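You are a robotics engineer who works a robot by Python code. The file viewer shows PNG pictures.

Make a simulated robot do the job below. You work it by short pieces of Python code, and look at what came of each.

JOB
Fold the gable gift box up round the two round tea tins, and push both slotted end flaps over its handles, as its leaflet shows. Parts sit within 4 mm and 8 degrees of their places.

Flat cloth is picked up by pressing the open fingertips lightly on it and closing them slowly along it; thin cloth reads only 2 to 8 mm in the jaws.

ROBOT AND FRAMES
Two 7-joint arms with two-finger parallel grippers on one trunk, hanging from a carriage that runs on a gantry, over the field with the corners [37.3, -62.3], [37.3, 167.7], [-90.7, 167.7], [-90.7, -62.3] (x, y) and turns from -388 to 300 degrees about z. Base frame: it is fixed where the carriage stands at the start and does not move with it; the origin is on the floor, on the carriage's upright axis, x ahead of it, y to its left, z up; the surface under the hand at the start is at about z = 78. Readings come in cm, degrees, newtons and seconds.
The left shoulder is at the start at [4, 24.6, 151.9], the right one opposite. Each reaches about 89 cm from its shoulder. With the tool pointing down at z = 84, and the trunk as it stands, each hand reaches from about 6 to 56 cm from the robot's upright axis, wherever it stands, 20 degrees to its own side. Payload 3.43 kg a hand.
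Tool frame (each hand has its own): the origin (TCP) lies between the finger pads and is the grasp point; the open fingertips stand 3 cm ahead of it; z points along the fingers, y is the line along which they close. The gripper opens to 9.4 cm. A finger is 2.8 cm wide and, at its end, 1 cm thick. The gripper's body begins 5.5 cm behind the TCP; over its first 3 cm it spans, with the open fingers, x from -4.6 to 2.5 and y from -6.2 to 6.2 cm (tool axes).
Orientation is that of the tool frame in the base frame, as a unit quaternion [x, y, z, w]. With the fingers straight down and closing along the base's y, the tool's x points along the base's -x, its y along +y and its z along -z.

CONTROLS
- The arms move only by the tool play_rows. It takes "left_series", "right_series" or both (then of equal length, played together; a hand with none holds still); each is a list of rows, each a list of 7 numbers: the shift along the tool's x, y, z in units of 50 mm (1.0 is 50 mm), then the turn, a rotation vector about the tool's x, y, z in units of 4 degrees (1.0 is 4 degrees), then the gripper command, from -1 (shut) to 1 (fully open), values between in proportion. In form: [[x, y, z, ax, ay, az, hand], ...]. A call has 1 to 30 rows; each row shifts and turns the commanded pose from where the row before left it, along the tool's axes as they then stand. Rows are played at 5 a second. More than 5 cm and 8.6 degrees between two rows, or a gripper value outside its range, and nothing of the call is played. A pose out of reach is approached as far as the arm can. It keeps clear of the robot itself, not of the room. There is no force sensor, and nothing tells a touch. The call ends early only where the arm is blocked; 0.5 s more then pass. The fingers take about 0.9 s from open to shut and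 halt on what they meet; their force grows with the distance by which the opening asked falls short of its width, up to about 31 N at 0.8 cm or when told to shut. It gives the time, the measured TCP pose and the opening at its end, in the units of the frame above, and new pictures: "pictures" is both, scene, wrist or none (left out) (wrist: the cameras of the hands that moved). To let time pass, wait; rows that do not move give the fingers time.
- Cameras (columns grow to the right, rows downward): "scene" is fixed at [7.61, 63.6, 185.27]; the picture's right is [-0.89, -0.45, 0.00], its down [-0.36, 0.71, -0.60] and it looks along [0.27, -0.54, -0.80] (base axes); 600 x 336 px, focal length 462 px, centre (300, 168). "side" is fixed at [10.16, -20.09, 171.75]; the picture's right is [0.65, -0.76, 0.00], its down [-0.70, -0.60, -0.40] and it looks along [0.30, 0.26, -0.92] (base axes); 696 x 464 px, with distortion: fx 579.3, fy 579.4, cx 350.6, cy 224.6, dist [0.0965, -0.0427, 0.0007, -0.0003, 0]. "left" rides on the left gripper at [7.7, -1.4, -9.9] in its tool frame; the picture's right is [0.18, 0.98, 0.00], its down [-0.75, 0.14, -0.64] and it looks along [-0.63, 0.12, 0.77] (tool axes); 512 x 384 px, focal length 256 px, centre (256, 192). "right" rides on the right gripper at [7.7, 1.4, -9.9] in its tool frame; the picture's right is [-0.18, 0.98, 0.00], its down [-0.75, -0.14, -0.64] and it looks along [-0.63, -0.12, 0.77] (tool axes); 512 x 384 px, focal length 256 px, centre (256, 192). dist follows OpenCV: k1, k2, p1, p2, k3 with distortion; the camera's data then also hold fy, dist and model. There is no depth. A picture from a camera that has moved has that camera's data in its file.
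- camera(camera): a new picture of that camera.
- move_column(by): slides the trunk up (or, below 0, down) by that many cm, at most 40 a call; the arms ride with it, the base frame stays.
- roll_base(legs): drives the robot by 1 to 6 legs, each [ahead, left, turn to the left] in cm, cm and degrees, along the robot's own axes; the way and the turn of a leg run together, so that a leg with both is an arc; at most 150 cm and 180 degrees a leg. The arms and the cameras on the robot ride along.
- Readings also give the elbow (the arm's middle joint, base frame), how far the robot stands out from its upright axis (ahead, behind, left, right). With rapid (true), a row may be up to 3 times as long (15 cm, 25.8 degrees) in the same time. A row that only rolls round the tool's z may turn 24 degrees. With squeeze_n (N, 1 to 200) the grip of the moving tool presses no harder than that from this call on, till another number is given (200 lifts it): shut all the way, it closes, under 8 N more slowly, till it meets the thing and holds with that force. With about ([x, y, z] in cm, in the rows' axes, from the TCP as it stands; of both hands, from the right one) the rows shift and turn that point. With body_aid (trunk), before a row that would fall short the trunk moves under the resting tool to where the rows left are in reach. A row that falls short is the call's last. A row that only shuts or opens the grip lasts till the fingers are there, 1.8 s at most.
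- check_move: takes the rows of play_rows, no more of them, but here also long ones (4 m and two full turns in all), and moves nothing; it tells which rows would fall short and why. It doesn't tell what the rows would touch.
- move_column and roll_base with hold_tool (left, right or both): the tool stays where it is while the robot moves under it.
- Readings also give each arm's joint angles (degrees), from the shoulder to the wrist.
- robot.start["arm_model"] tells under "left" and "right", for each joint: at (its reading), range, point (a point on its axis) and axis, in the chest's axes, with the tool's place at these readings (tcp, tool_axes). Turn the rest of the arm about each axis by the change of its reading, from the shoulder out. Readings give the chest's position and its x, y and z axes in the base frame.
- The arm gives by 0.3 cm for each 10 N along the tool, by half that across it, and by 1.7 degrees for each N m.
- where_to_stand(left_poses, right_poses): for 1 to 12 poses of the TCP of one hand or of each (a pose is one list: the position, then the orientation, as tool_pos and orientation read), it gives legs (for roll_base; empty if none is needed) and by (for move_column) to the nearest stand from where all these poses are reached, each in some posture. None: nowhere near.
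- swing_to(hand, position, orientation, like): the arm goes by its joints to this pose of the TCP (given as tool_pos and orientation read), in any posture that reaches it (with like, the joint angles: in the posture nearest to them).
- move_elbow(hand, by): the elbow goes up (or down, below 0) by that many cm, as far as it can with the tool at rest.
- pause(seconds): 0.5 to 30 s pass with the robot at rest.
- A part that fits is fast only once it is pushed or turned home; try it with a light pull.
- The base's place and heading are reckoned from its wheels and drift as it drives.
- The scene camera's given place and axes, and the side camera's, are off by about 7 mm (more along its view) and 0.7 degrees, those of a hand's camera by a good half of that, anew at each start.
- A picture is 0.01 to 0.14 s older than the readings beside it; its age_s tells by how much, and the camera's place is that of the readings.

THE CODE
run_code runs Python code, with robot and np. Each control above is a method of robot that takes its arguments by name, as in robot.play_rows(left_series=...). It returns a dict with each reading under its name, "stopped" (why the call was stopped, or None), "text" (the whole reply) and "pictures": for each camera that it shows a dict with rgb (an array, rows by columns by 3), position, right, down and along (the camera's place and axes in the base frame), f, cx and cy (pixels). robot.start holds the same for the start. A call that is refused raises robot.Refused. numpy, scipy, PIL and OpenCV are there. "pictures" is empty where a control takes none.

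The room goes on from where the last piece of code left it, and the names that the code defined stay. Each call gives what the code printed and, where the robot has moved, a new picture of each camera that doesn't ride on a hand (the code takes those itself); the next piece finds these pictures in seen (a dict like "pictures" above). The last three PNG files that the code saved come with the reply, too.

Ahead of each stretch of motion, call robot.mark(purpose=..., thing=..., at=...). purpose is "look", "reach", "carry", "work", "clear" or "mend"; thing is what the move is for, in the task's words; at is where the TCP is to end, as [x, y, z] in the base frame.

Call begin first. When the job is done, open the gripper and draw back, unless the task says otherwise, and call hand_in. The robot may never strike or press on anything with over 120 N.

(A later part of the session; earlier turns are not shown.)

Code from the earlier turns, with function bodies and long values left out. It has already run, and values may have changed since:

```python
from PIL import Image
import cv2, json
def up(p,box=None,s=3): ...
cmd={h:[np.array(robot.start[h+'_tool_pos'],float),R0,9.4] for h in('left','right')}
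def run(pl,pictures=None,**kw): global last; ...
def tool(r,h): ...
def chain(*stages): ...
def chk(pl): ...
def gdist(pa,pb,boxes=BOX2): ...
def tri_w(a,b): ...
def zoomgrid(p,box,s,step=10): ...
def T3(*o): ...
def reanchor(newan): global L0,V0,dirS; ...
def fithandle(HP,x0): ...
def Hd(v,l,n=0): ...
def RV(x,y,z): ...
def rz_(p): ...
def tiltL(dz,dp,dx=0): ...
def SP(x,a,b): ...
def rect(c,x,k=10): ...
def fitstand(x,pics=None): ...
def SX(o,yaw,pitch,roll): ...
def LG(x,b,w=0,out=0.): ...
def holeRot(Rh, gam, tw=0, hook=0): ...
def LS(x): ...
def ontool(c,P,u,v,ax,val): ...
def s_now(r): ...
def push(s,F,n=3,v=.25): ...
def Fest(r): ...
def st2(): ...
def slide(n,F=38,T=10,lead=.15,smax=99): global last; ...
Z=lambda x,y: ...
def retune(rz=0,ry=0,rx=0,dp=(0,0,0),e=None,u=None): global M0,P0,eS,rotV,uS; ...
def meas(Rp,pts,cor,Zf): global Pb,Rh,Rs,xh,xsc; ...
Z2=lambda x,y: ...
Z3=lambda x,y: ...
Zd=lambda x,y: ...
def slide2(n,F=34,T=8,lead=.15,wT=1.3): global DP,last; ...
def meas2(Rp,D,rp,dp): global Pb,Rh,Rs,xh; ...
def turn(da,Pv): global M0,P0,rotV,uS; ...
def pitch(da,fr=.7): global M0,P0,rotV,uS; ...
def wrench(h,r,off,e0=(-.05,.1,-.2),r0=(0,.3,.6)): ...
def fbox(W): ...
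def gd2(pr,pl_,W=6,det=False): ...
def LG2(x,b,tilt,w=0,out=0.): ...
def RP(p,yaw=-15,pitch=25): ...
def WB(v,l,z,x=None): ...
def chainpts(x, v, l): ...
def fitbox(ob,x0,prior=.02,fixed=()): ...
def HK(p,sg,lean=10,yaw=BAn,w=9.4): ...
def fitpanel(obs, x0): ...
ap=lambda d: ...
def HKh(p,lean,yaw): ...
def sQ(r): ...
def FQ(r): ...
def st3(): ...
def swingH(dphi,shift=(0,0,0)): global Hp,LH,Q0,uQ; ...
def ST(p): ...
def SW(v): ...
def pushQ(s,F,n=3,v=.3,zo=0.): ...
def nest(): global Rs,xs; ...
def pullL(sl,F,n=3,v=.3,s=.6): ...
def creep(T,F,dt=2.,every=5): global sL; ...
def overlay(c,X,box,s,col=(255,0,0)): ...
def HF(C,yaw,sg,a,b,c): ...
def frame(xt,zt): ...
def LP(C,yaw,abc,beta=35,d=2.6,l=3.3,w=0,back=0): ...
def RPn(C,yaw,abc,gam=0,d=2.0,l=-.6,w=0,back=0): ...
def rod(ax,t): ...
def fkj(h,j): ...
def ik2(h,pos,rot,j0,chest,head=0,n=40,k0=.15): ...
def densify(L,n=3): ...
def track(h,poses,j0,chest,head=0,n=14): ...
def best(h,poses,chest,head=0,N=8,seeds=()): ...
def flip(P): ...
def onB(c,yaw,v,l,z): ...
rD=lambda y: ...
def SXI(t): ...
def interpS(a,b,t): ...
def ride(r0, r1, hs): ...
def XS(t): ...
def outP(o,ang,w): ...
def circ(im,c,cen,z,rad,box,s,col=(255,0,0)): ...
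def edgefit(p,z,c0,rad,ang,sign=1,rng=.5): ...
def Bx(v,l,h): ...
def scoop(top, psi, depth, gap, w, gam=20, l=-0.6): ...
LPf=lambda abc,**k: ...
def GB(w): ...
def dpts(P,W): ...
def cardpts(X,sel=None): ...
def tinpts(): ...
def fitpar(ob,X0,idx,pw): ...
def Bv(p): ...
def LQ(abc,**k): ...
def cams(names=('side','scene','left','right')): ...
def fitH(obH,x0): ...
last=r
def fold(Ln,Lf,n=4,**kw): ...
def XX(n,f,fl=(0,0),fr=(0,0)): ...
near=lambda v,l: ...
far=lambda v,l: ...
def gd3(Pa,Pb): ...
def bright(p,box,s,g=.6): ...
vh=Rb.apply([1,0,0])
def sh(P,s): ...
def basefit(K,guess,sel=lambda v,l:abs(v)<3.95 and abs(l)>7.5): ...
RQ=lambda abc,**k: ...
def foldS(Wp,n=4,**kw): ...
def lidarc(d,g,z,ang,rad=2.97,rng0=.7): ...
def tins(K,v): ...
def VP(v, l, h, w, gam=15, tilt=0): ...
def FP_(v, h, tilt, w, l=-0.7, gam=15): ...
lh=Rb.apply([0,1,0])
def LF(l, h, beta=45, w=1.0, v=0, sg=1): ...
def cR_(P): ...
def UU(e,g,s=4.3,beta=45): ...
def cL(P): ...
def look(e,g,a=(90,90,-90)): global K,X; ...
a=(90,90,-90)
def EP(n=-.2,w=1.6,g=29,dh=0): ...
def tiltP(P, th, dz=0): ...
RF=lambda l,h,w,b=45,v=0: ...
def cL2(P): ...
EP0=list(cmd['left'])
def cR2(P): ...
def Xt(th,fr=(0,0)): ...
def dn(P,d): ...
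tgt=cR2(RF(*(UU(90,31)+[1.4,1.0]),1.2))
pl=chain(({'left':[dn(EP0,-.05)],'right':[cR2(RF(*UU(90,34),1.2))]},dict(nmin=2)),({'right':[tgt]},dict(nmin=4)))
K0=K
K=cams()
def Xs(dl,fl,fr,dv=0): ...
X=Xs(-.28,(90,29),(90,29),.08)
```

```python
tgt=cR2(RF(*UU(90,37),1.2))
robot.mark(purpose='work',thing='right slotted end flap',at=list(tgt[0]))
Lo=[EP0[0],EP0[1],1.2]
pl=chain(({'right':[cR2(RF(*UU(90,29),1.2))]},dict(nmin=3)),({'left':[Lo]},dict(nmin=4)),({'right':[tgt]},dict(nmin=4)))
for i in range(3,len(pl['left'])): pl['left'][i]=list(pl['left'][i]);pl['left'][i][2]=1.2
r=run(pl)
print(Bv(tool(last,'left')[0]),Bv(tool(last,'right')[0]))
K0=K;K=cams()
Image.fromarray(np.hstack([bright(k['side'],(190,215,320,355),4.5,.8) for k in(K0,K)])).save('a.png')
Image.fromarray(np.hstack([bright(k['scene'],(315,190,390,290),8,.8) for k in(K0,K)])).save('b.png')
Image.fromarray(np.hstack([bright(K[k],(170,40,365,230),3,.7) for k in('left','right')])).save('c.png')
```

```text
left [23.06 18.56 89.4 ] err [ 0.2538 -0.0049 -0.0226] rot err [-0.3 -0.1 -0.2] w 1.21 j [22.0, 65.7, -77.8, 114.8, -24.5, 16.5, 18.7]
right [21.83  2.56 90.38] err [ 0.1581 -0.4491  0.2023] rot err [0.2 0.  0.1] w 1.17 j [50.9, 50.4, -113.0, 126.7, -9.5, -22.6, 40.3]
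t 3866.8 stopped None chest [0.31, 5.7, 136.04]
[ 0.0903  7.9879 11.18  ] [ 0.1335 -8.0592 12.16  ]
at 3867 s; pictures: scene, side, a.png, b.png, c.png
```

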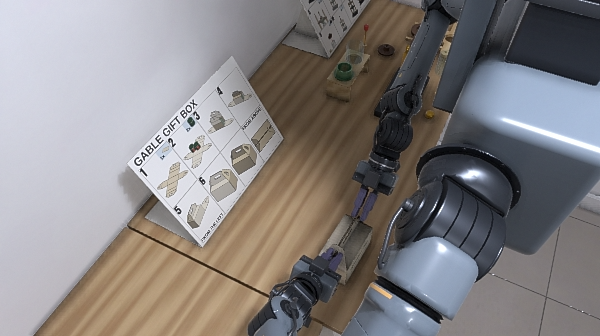

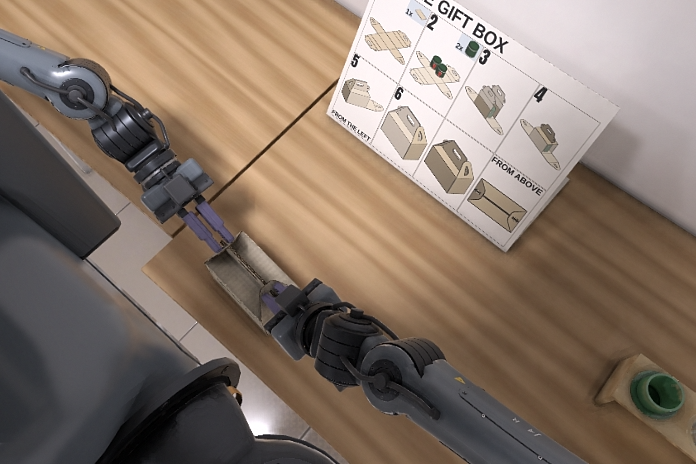

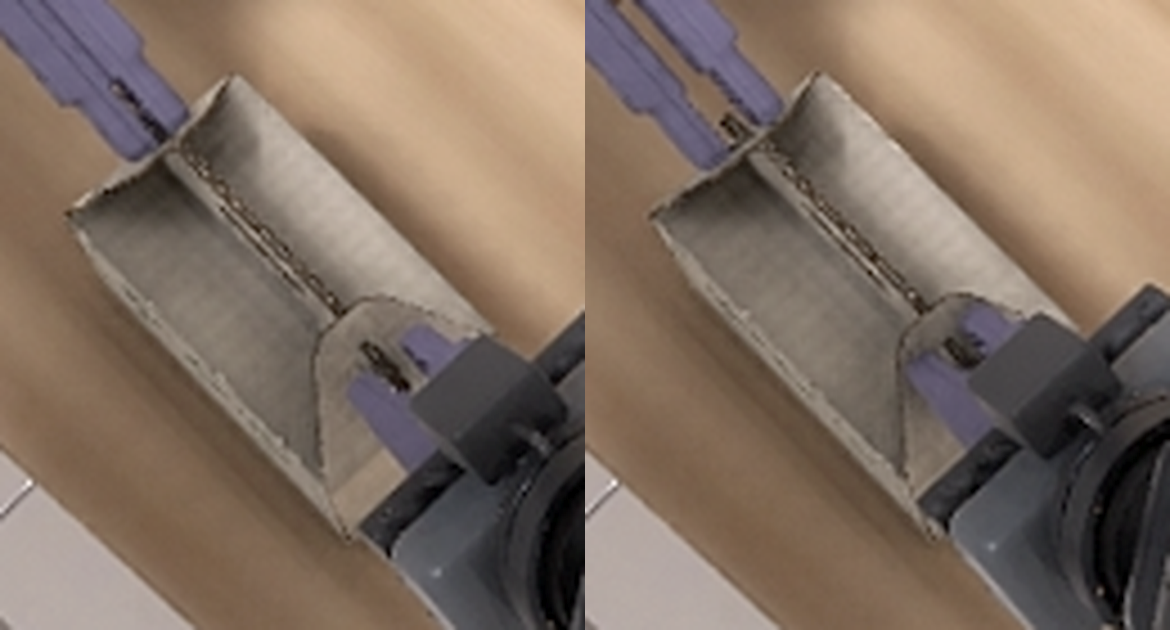

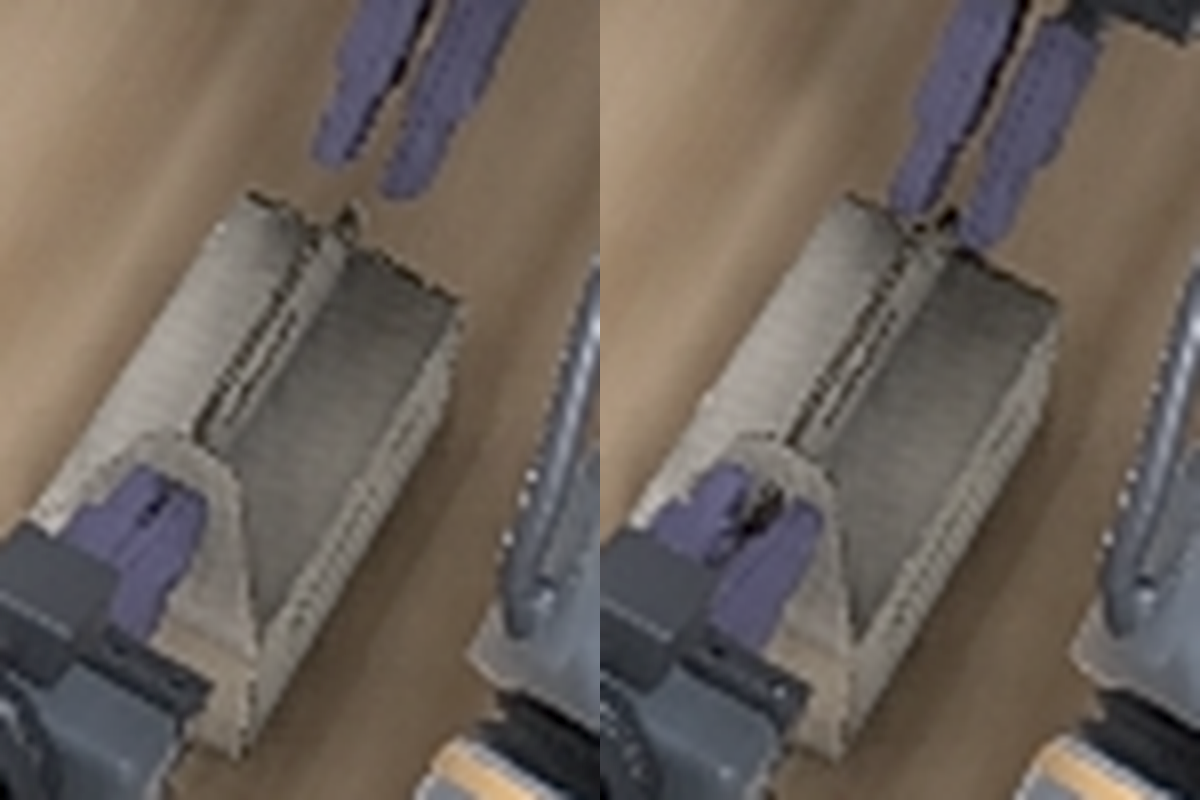

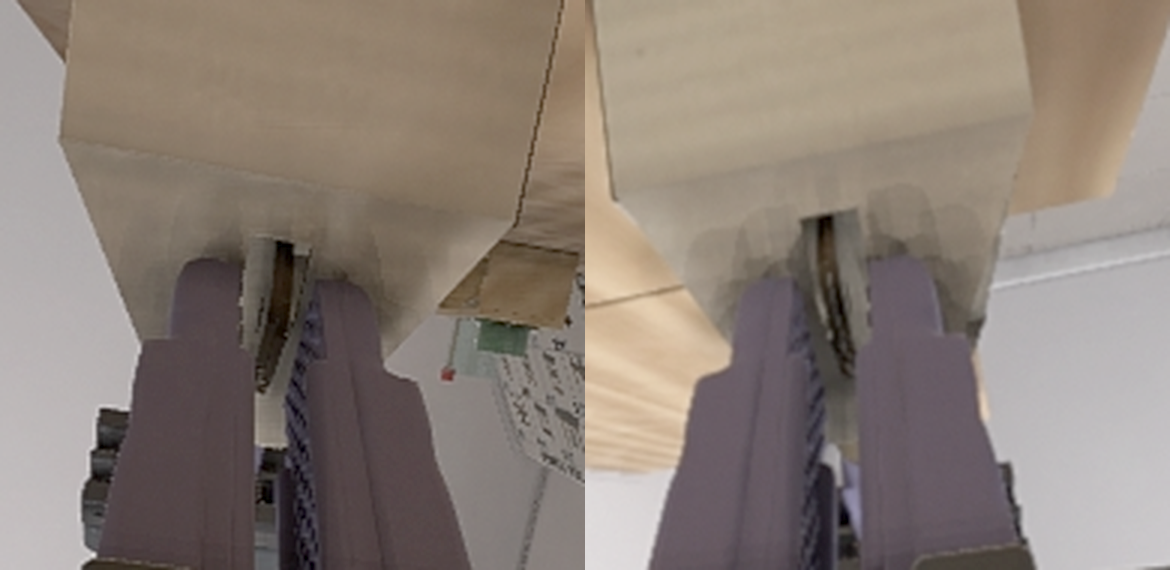

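```python
def back(P,d,upz,w): return [P[0]-d*P[1].apply([0,0,1])+[0,0,upz],P[1],w]
L0,R0_=cmd['left'],cmd['right']
wl=[back(L0,.7,0,1.2),back(L0,3,.3,1.2),back(L0,8,3,6),back(L0,11,7,9.4)]
wr=[back(R0_,1.0,0,1.2),back(R0_,3,0,1.2),back(R0_,8,1.5,6),back(R0_,11,4,9.4)]
robot.mark(purpose='clear',thing='gable gift box',at=list(wr[-1][0]))
pl=chain(({'left':wl[:2],'right':wr[:2]},dict(v=.8,ease=False)),({'left':wl[2:],'right':wr[2:]},dict(v=2.2)))
if chk(pl): r=run(pl)
K0=K;K=cams()
Image.fromarray(bright(K['side'],(190,215,320,355),7,.8)).save('a.png')
Image.fromarray(bright(K['scene'],(310,200,390,295),10,.8)).save('b.png')
Image.fromarray(np.hstack([bright(K[k],(170,0,365,230),3,.7) for k in('left','right')])).save('c.png')
```

```text
13 right hand would fall short: row 12 (row 12: joint 4 at its end (1 is at the shoulder); short by 1.1 cm and 0.0 degrees; the last pose is in reach with the trunk moved by 5.0 cm; with body_aid the robot looks for a place from which the rows are in reach)
at 3867 s; pictures: scene, side, a.png, b.png, c.png
```

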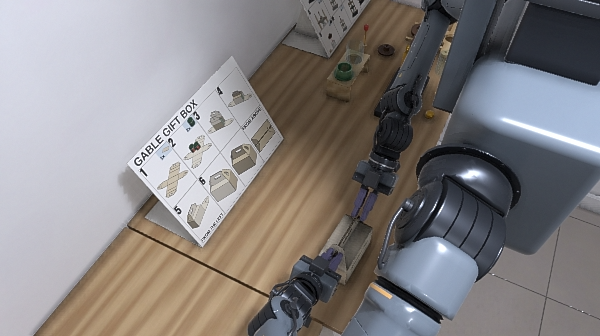

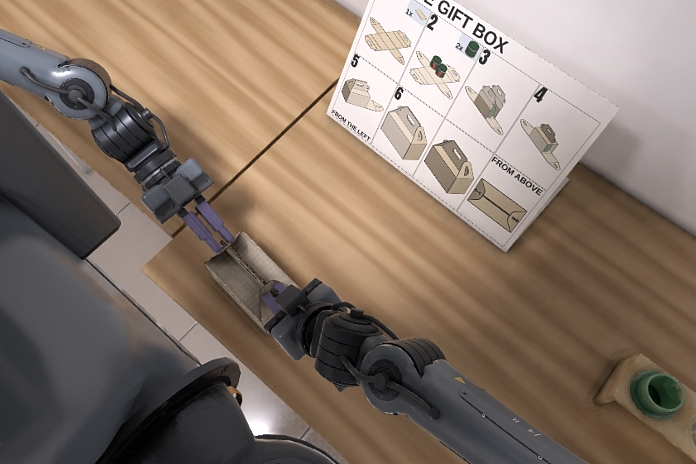

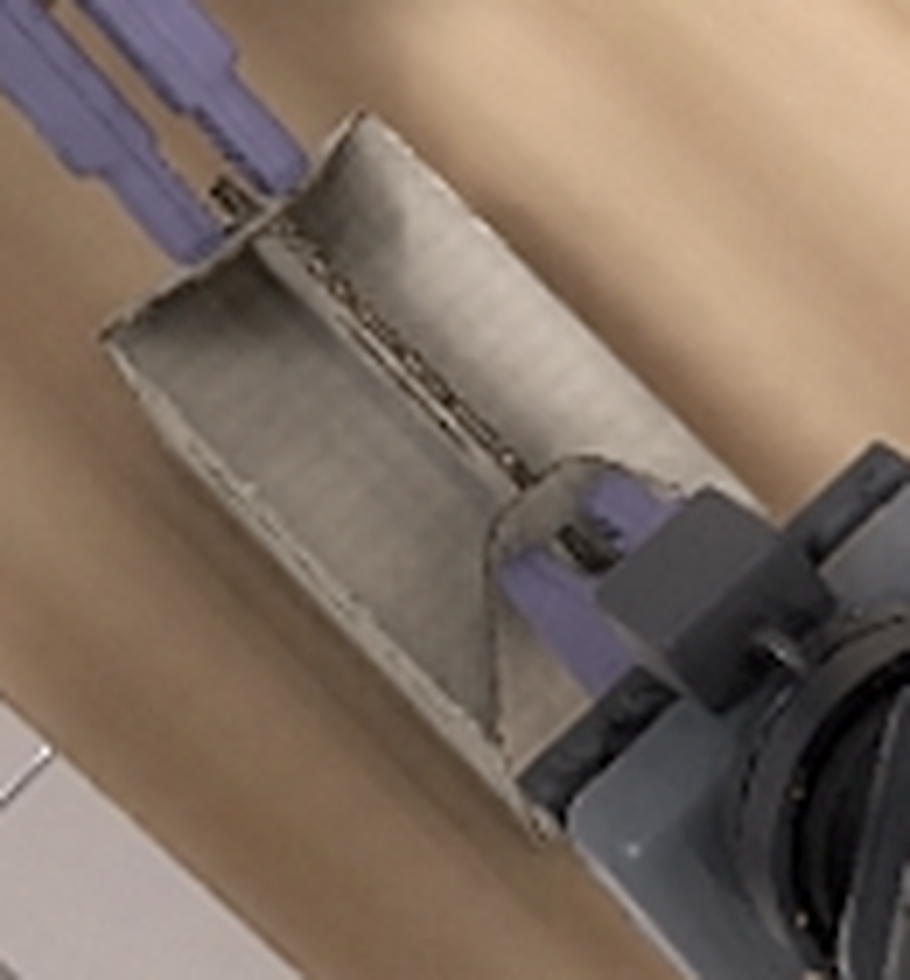

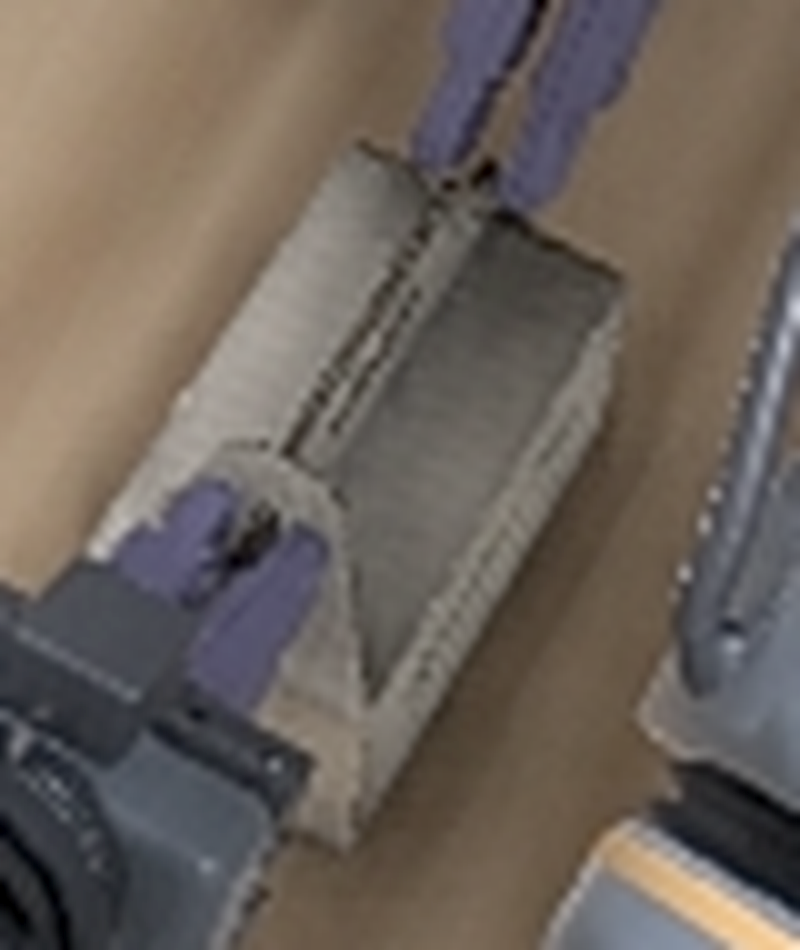

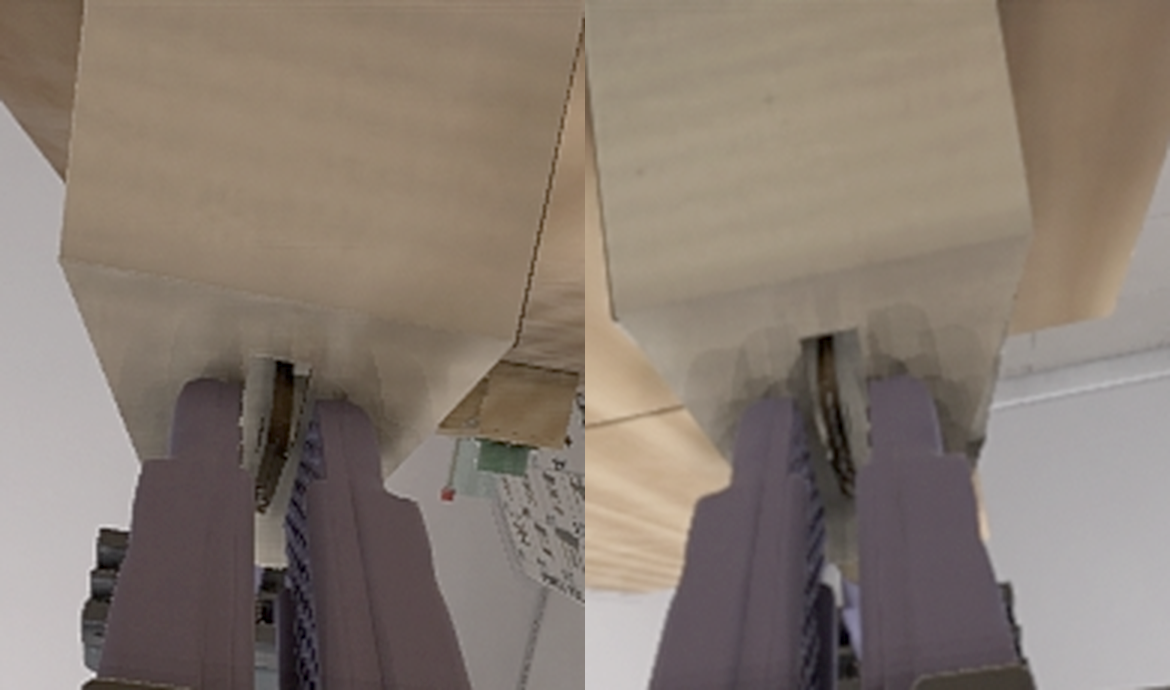

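```python
def off(P,dl,dz,w): return [P[0]+dl*lh+[0,0,dz],P[1],w]
wl=[back(L0,.7,0,1.2),back(L0,3,.3,1.2),off(L0,8,4,6),off(L0,13,6,9.4)]
wr=[back(R0_,1.0,0,1.2),back(R0_,3,0,1.2),off(R0_,-7.5,3.5,6),off(R0_,-13,4,9.4)]
robot.mark(purpose='clear',thing='gable gift box',at=list(wr[-1][0]))
pl=chain(({'left':wl[:2],'right':wr[:2]},dict(v=.8,ease=False)),({'left':wl[2:],'right':wr[2:]},dict(v=2.2)))
if chk(pl): r=run(pl)
K=cams()
Image.fromarray(bright(K['side'],(190,215,320,355),7,.8)).save('a.png')
Image.fromarray(bright(K['scene'],(310,200,390,295),10,.8)).save('b.png')
Image.fromarray(np.hstack([bright(K[k],(190,60,345,240),4,.7) for k in('left','right')])).save('c.png')
```

```text
12 every row is in reach
left [24.14 31.59 95.29] err [ 0.3026  0.066  -0.1326] rot err [-0.1 -0.3 -0.1] w 9.4 j [23.5, 85.2, -73.4, 116.7, -27.7, 34.5, 17.7]
right [ 20.65 -10.08  94.1 ] err [ 0.0094 -0.1301 -0.0777] rot err [ 0.  -0.3 -0. ] w 9.39 j [55.5, 77.4, -114.6, 135.1, -14.9, -7.2, 31.3]
t 3869.7 stopped None chest [0.31, 5.74, 135.98]
at 3870 s; pictures: scene, side, a.png, b.png, c.png
```

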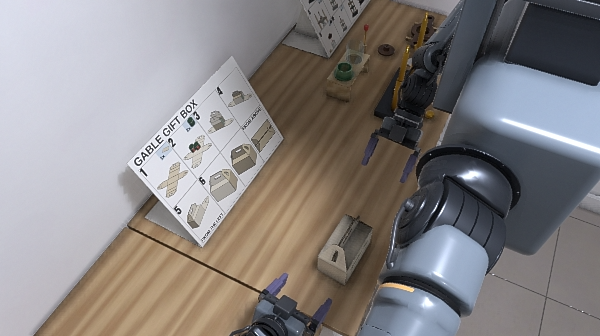

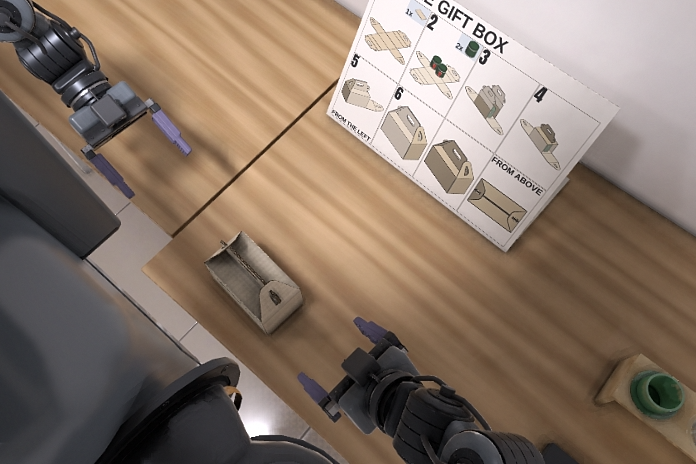

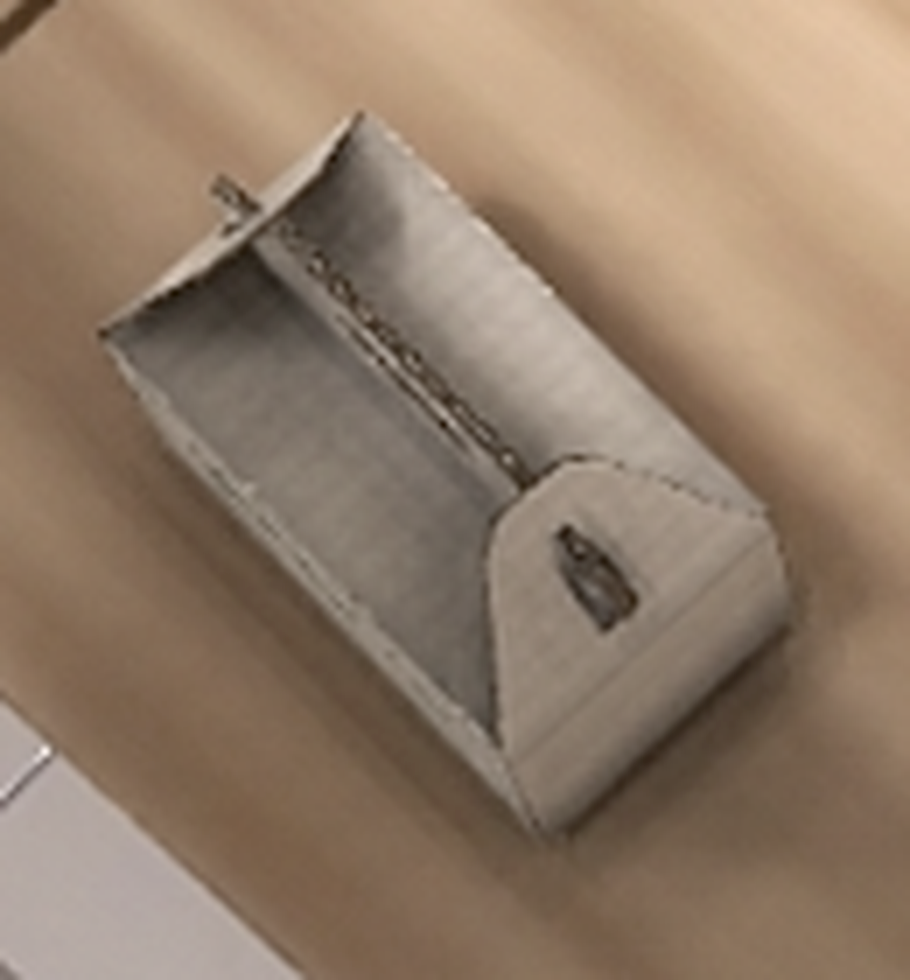

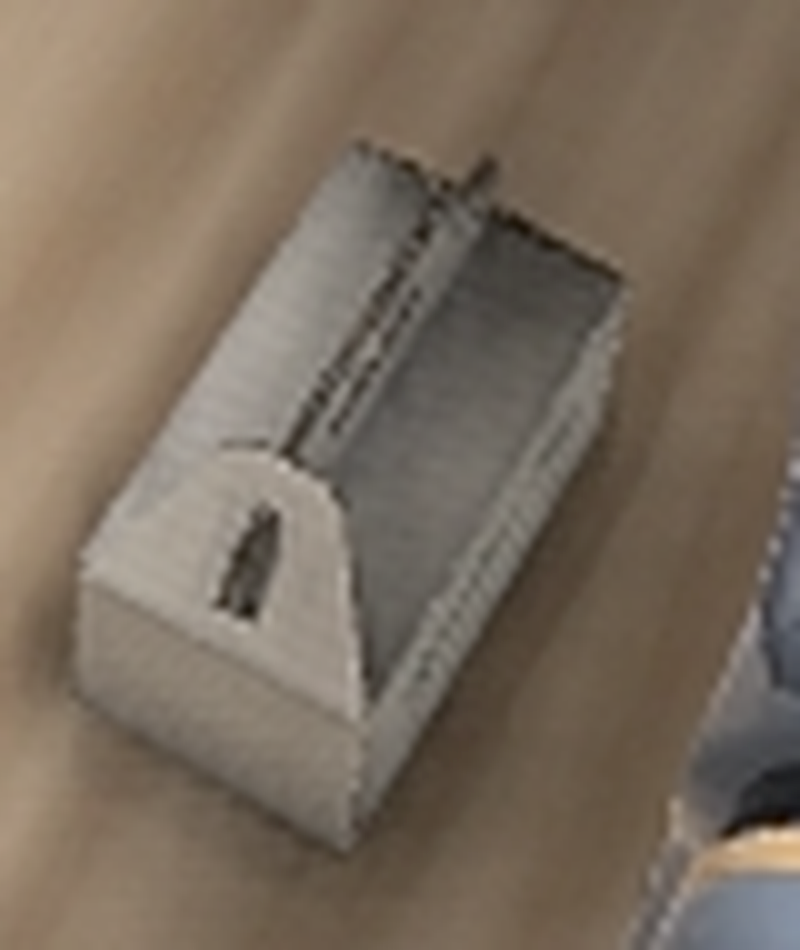

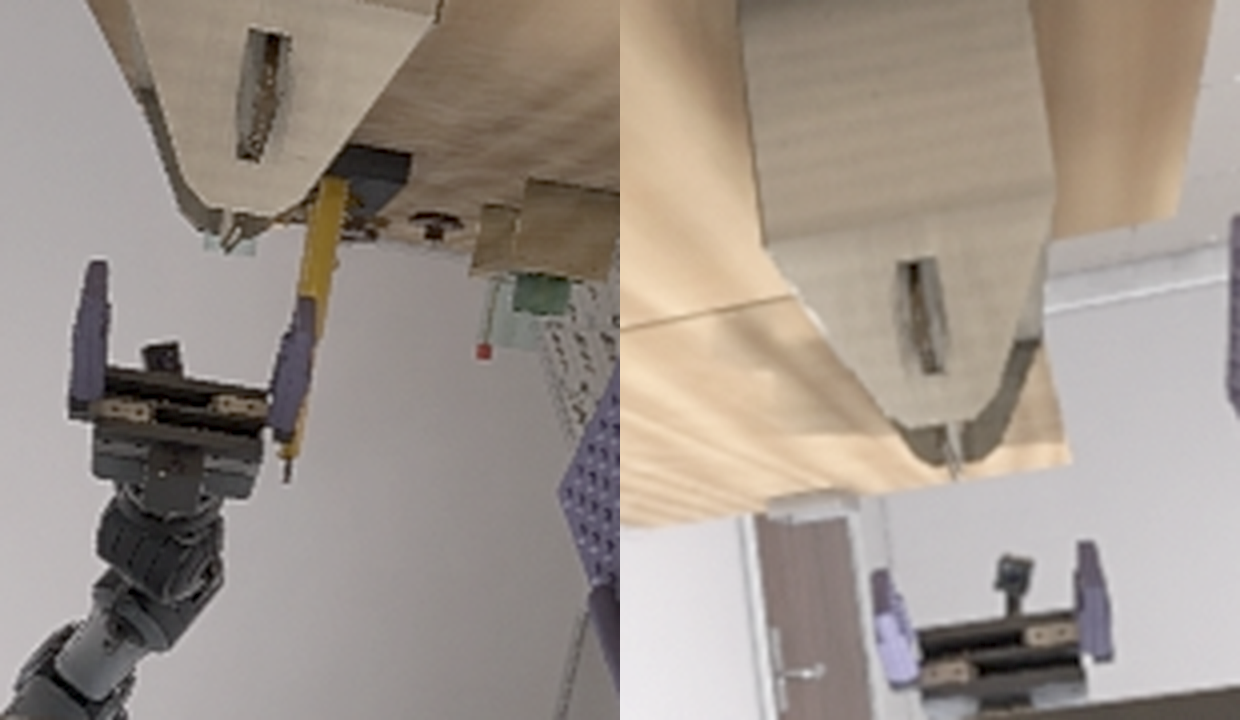

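```python
K0=K
robot.pause(seconds=6)
K=cams()
for n,b in(('side',(195,220,315,345)),('scene',(312,205,382,290))):
    A=cv2.cvtColor(np.array(up(K0[n],b,4)),cv2.COLOR_RGB2GRAY);B_=cv2.cvtColor(np.array(up(K[n],b,4)),cv2.COLOR_RGB2GRAY)
    fl=cv2.calcOpticalFlowFarneback(A,B_,None,.5,3,41,5,7,1.5,0);print(n,'shift px p50,p99',np.percentile(np.linalg.norm(fl,axis=2)/4,[50,99]).round(2))
X=Xs(-.2,(89,29),(89,29),.08)
Image.fromarray(overlay(K['side'],X,(190,215,320,355),7)).save('a.png')
Image.fromarray(overlay(K['scene'],X,(310,200,390,295),10)).save('b.png')
Image.fromarray(np.hstack([overlay(K['left'],X,(190,0,345,180),4),overlay(K['right'],X,(190,20,345,200),4)])).save('c.png')
```

```text
side shift px p50,p99 [0.   0.03]
scene shift px p50,p99 [0.01 0.04]
at 3876 s; pictures: scene, side, a.png, b.png, c.png
```

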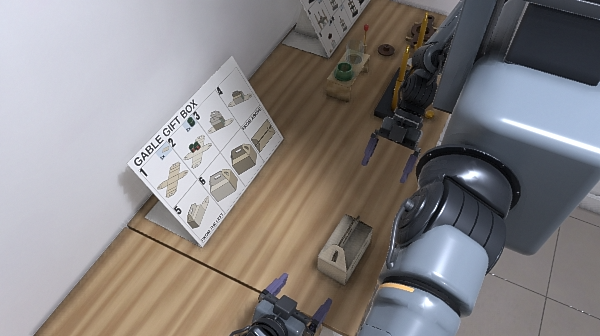

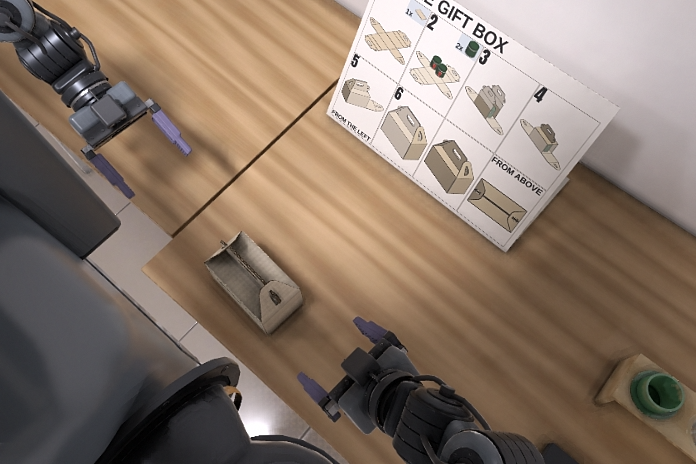

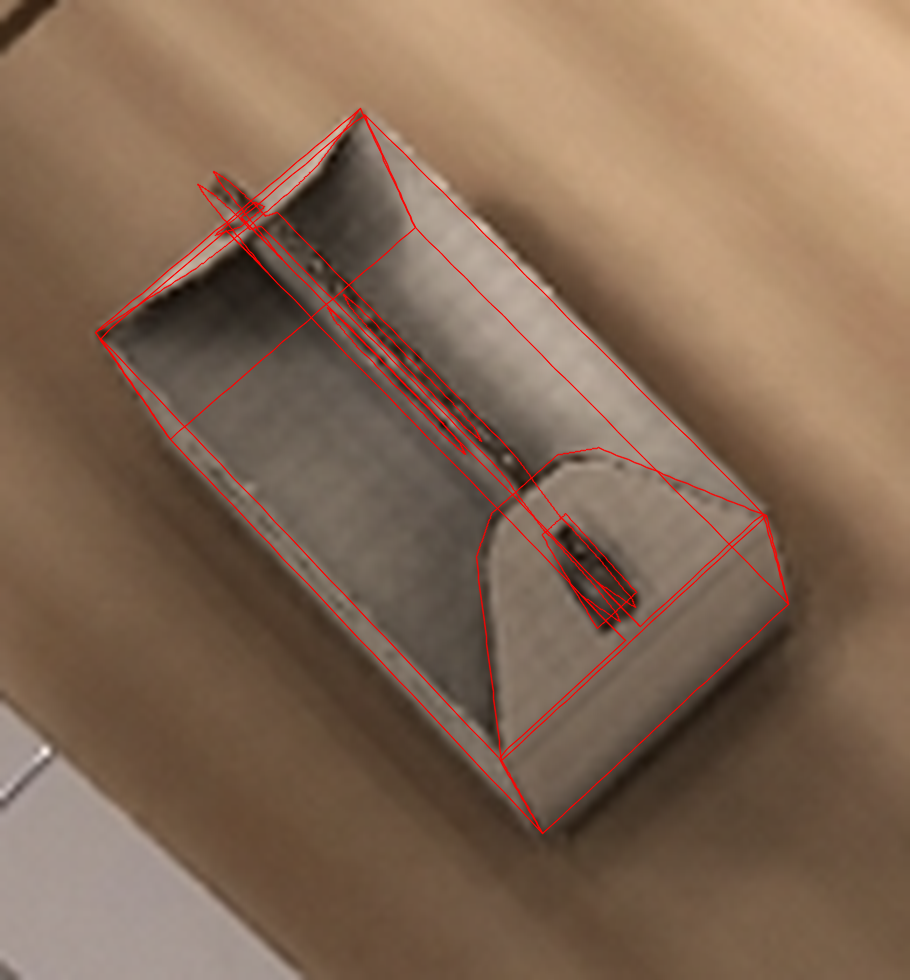

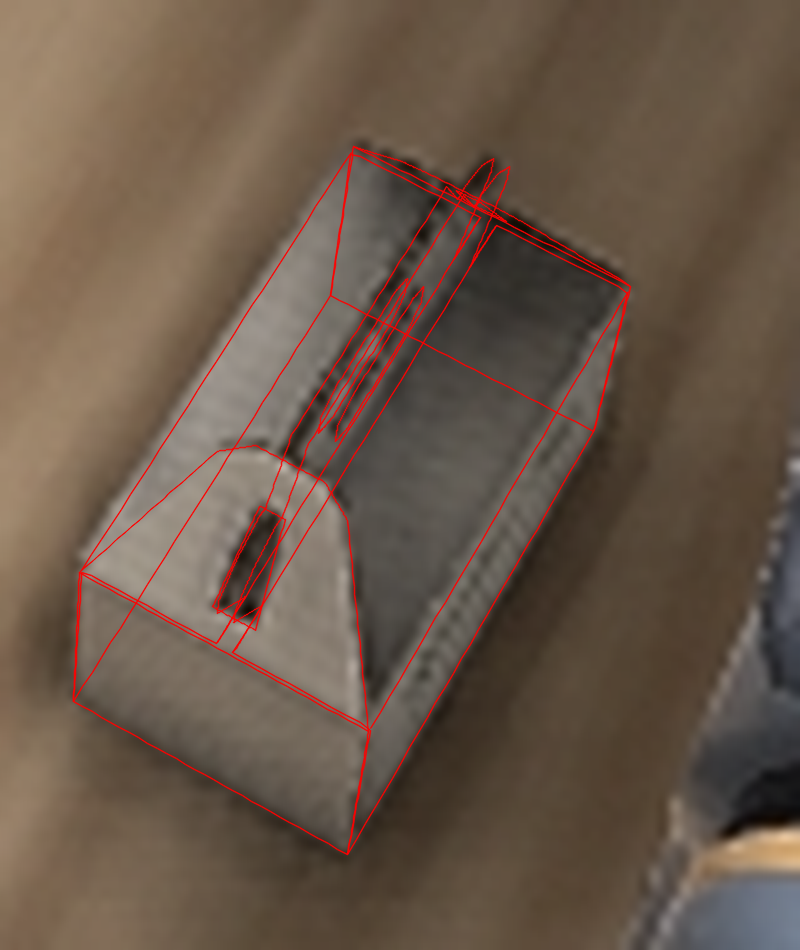

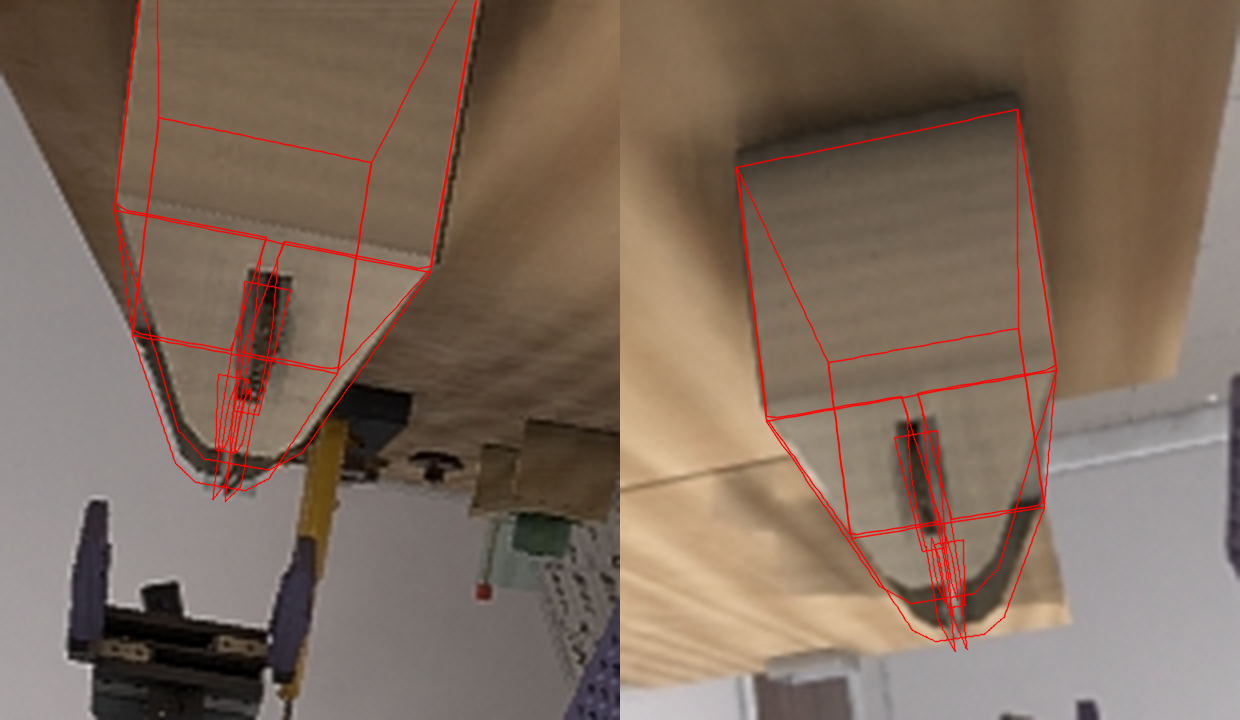

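Request:
hand_in()

```text
Handed in.
```

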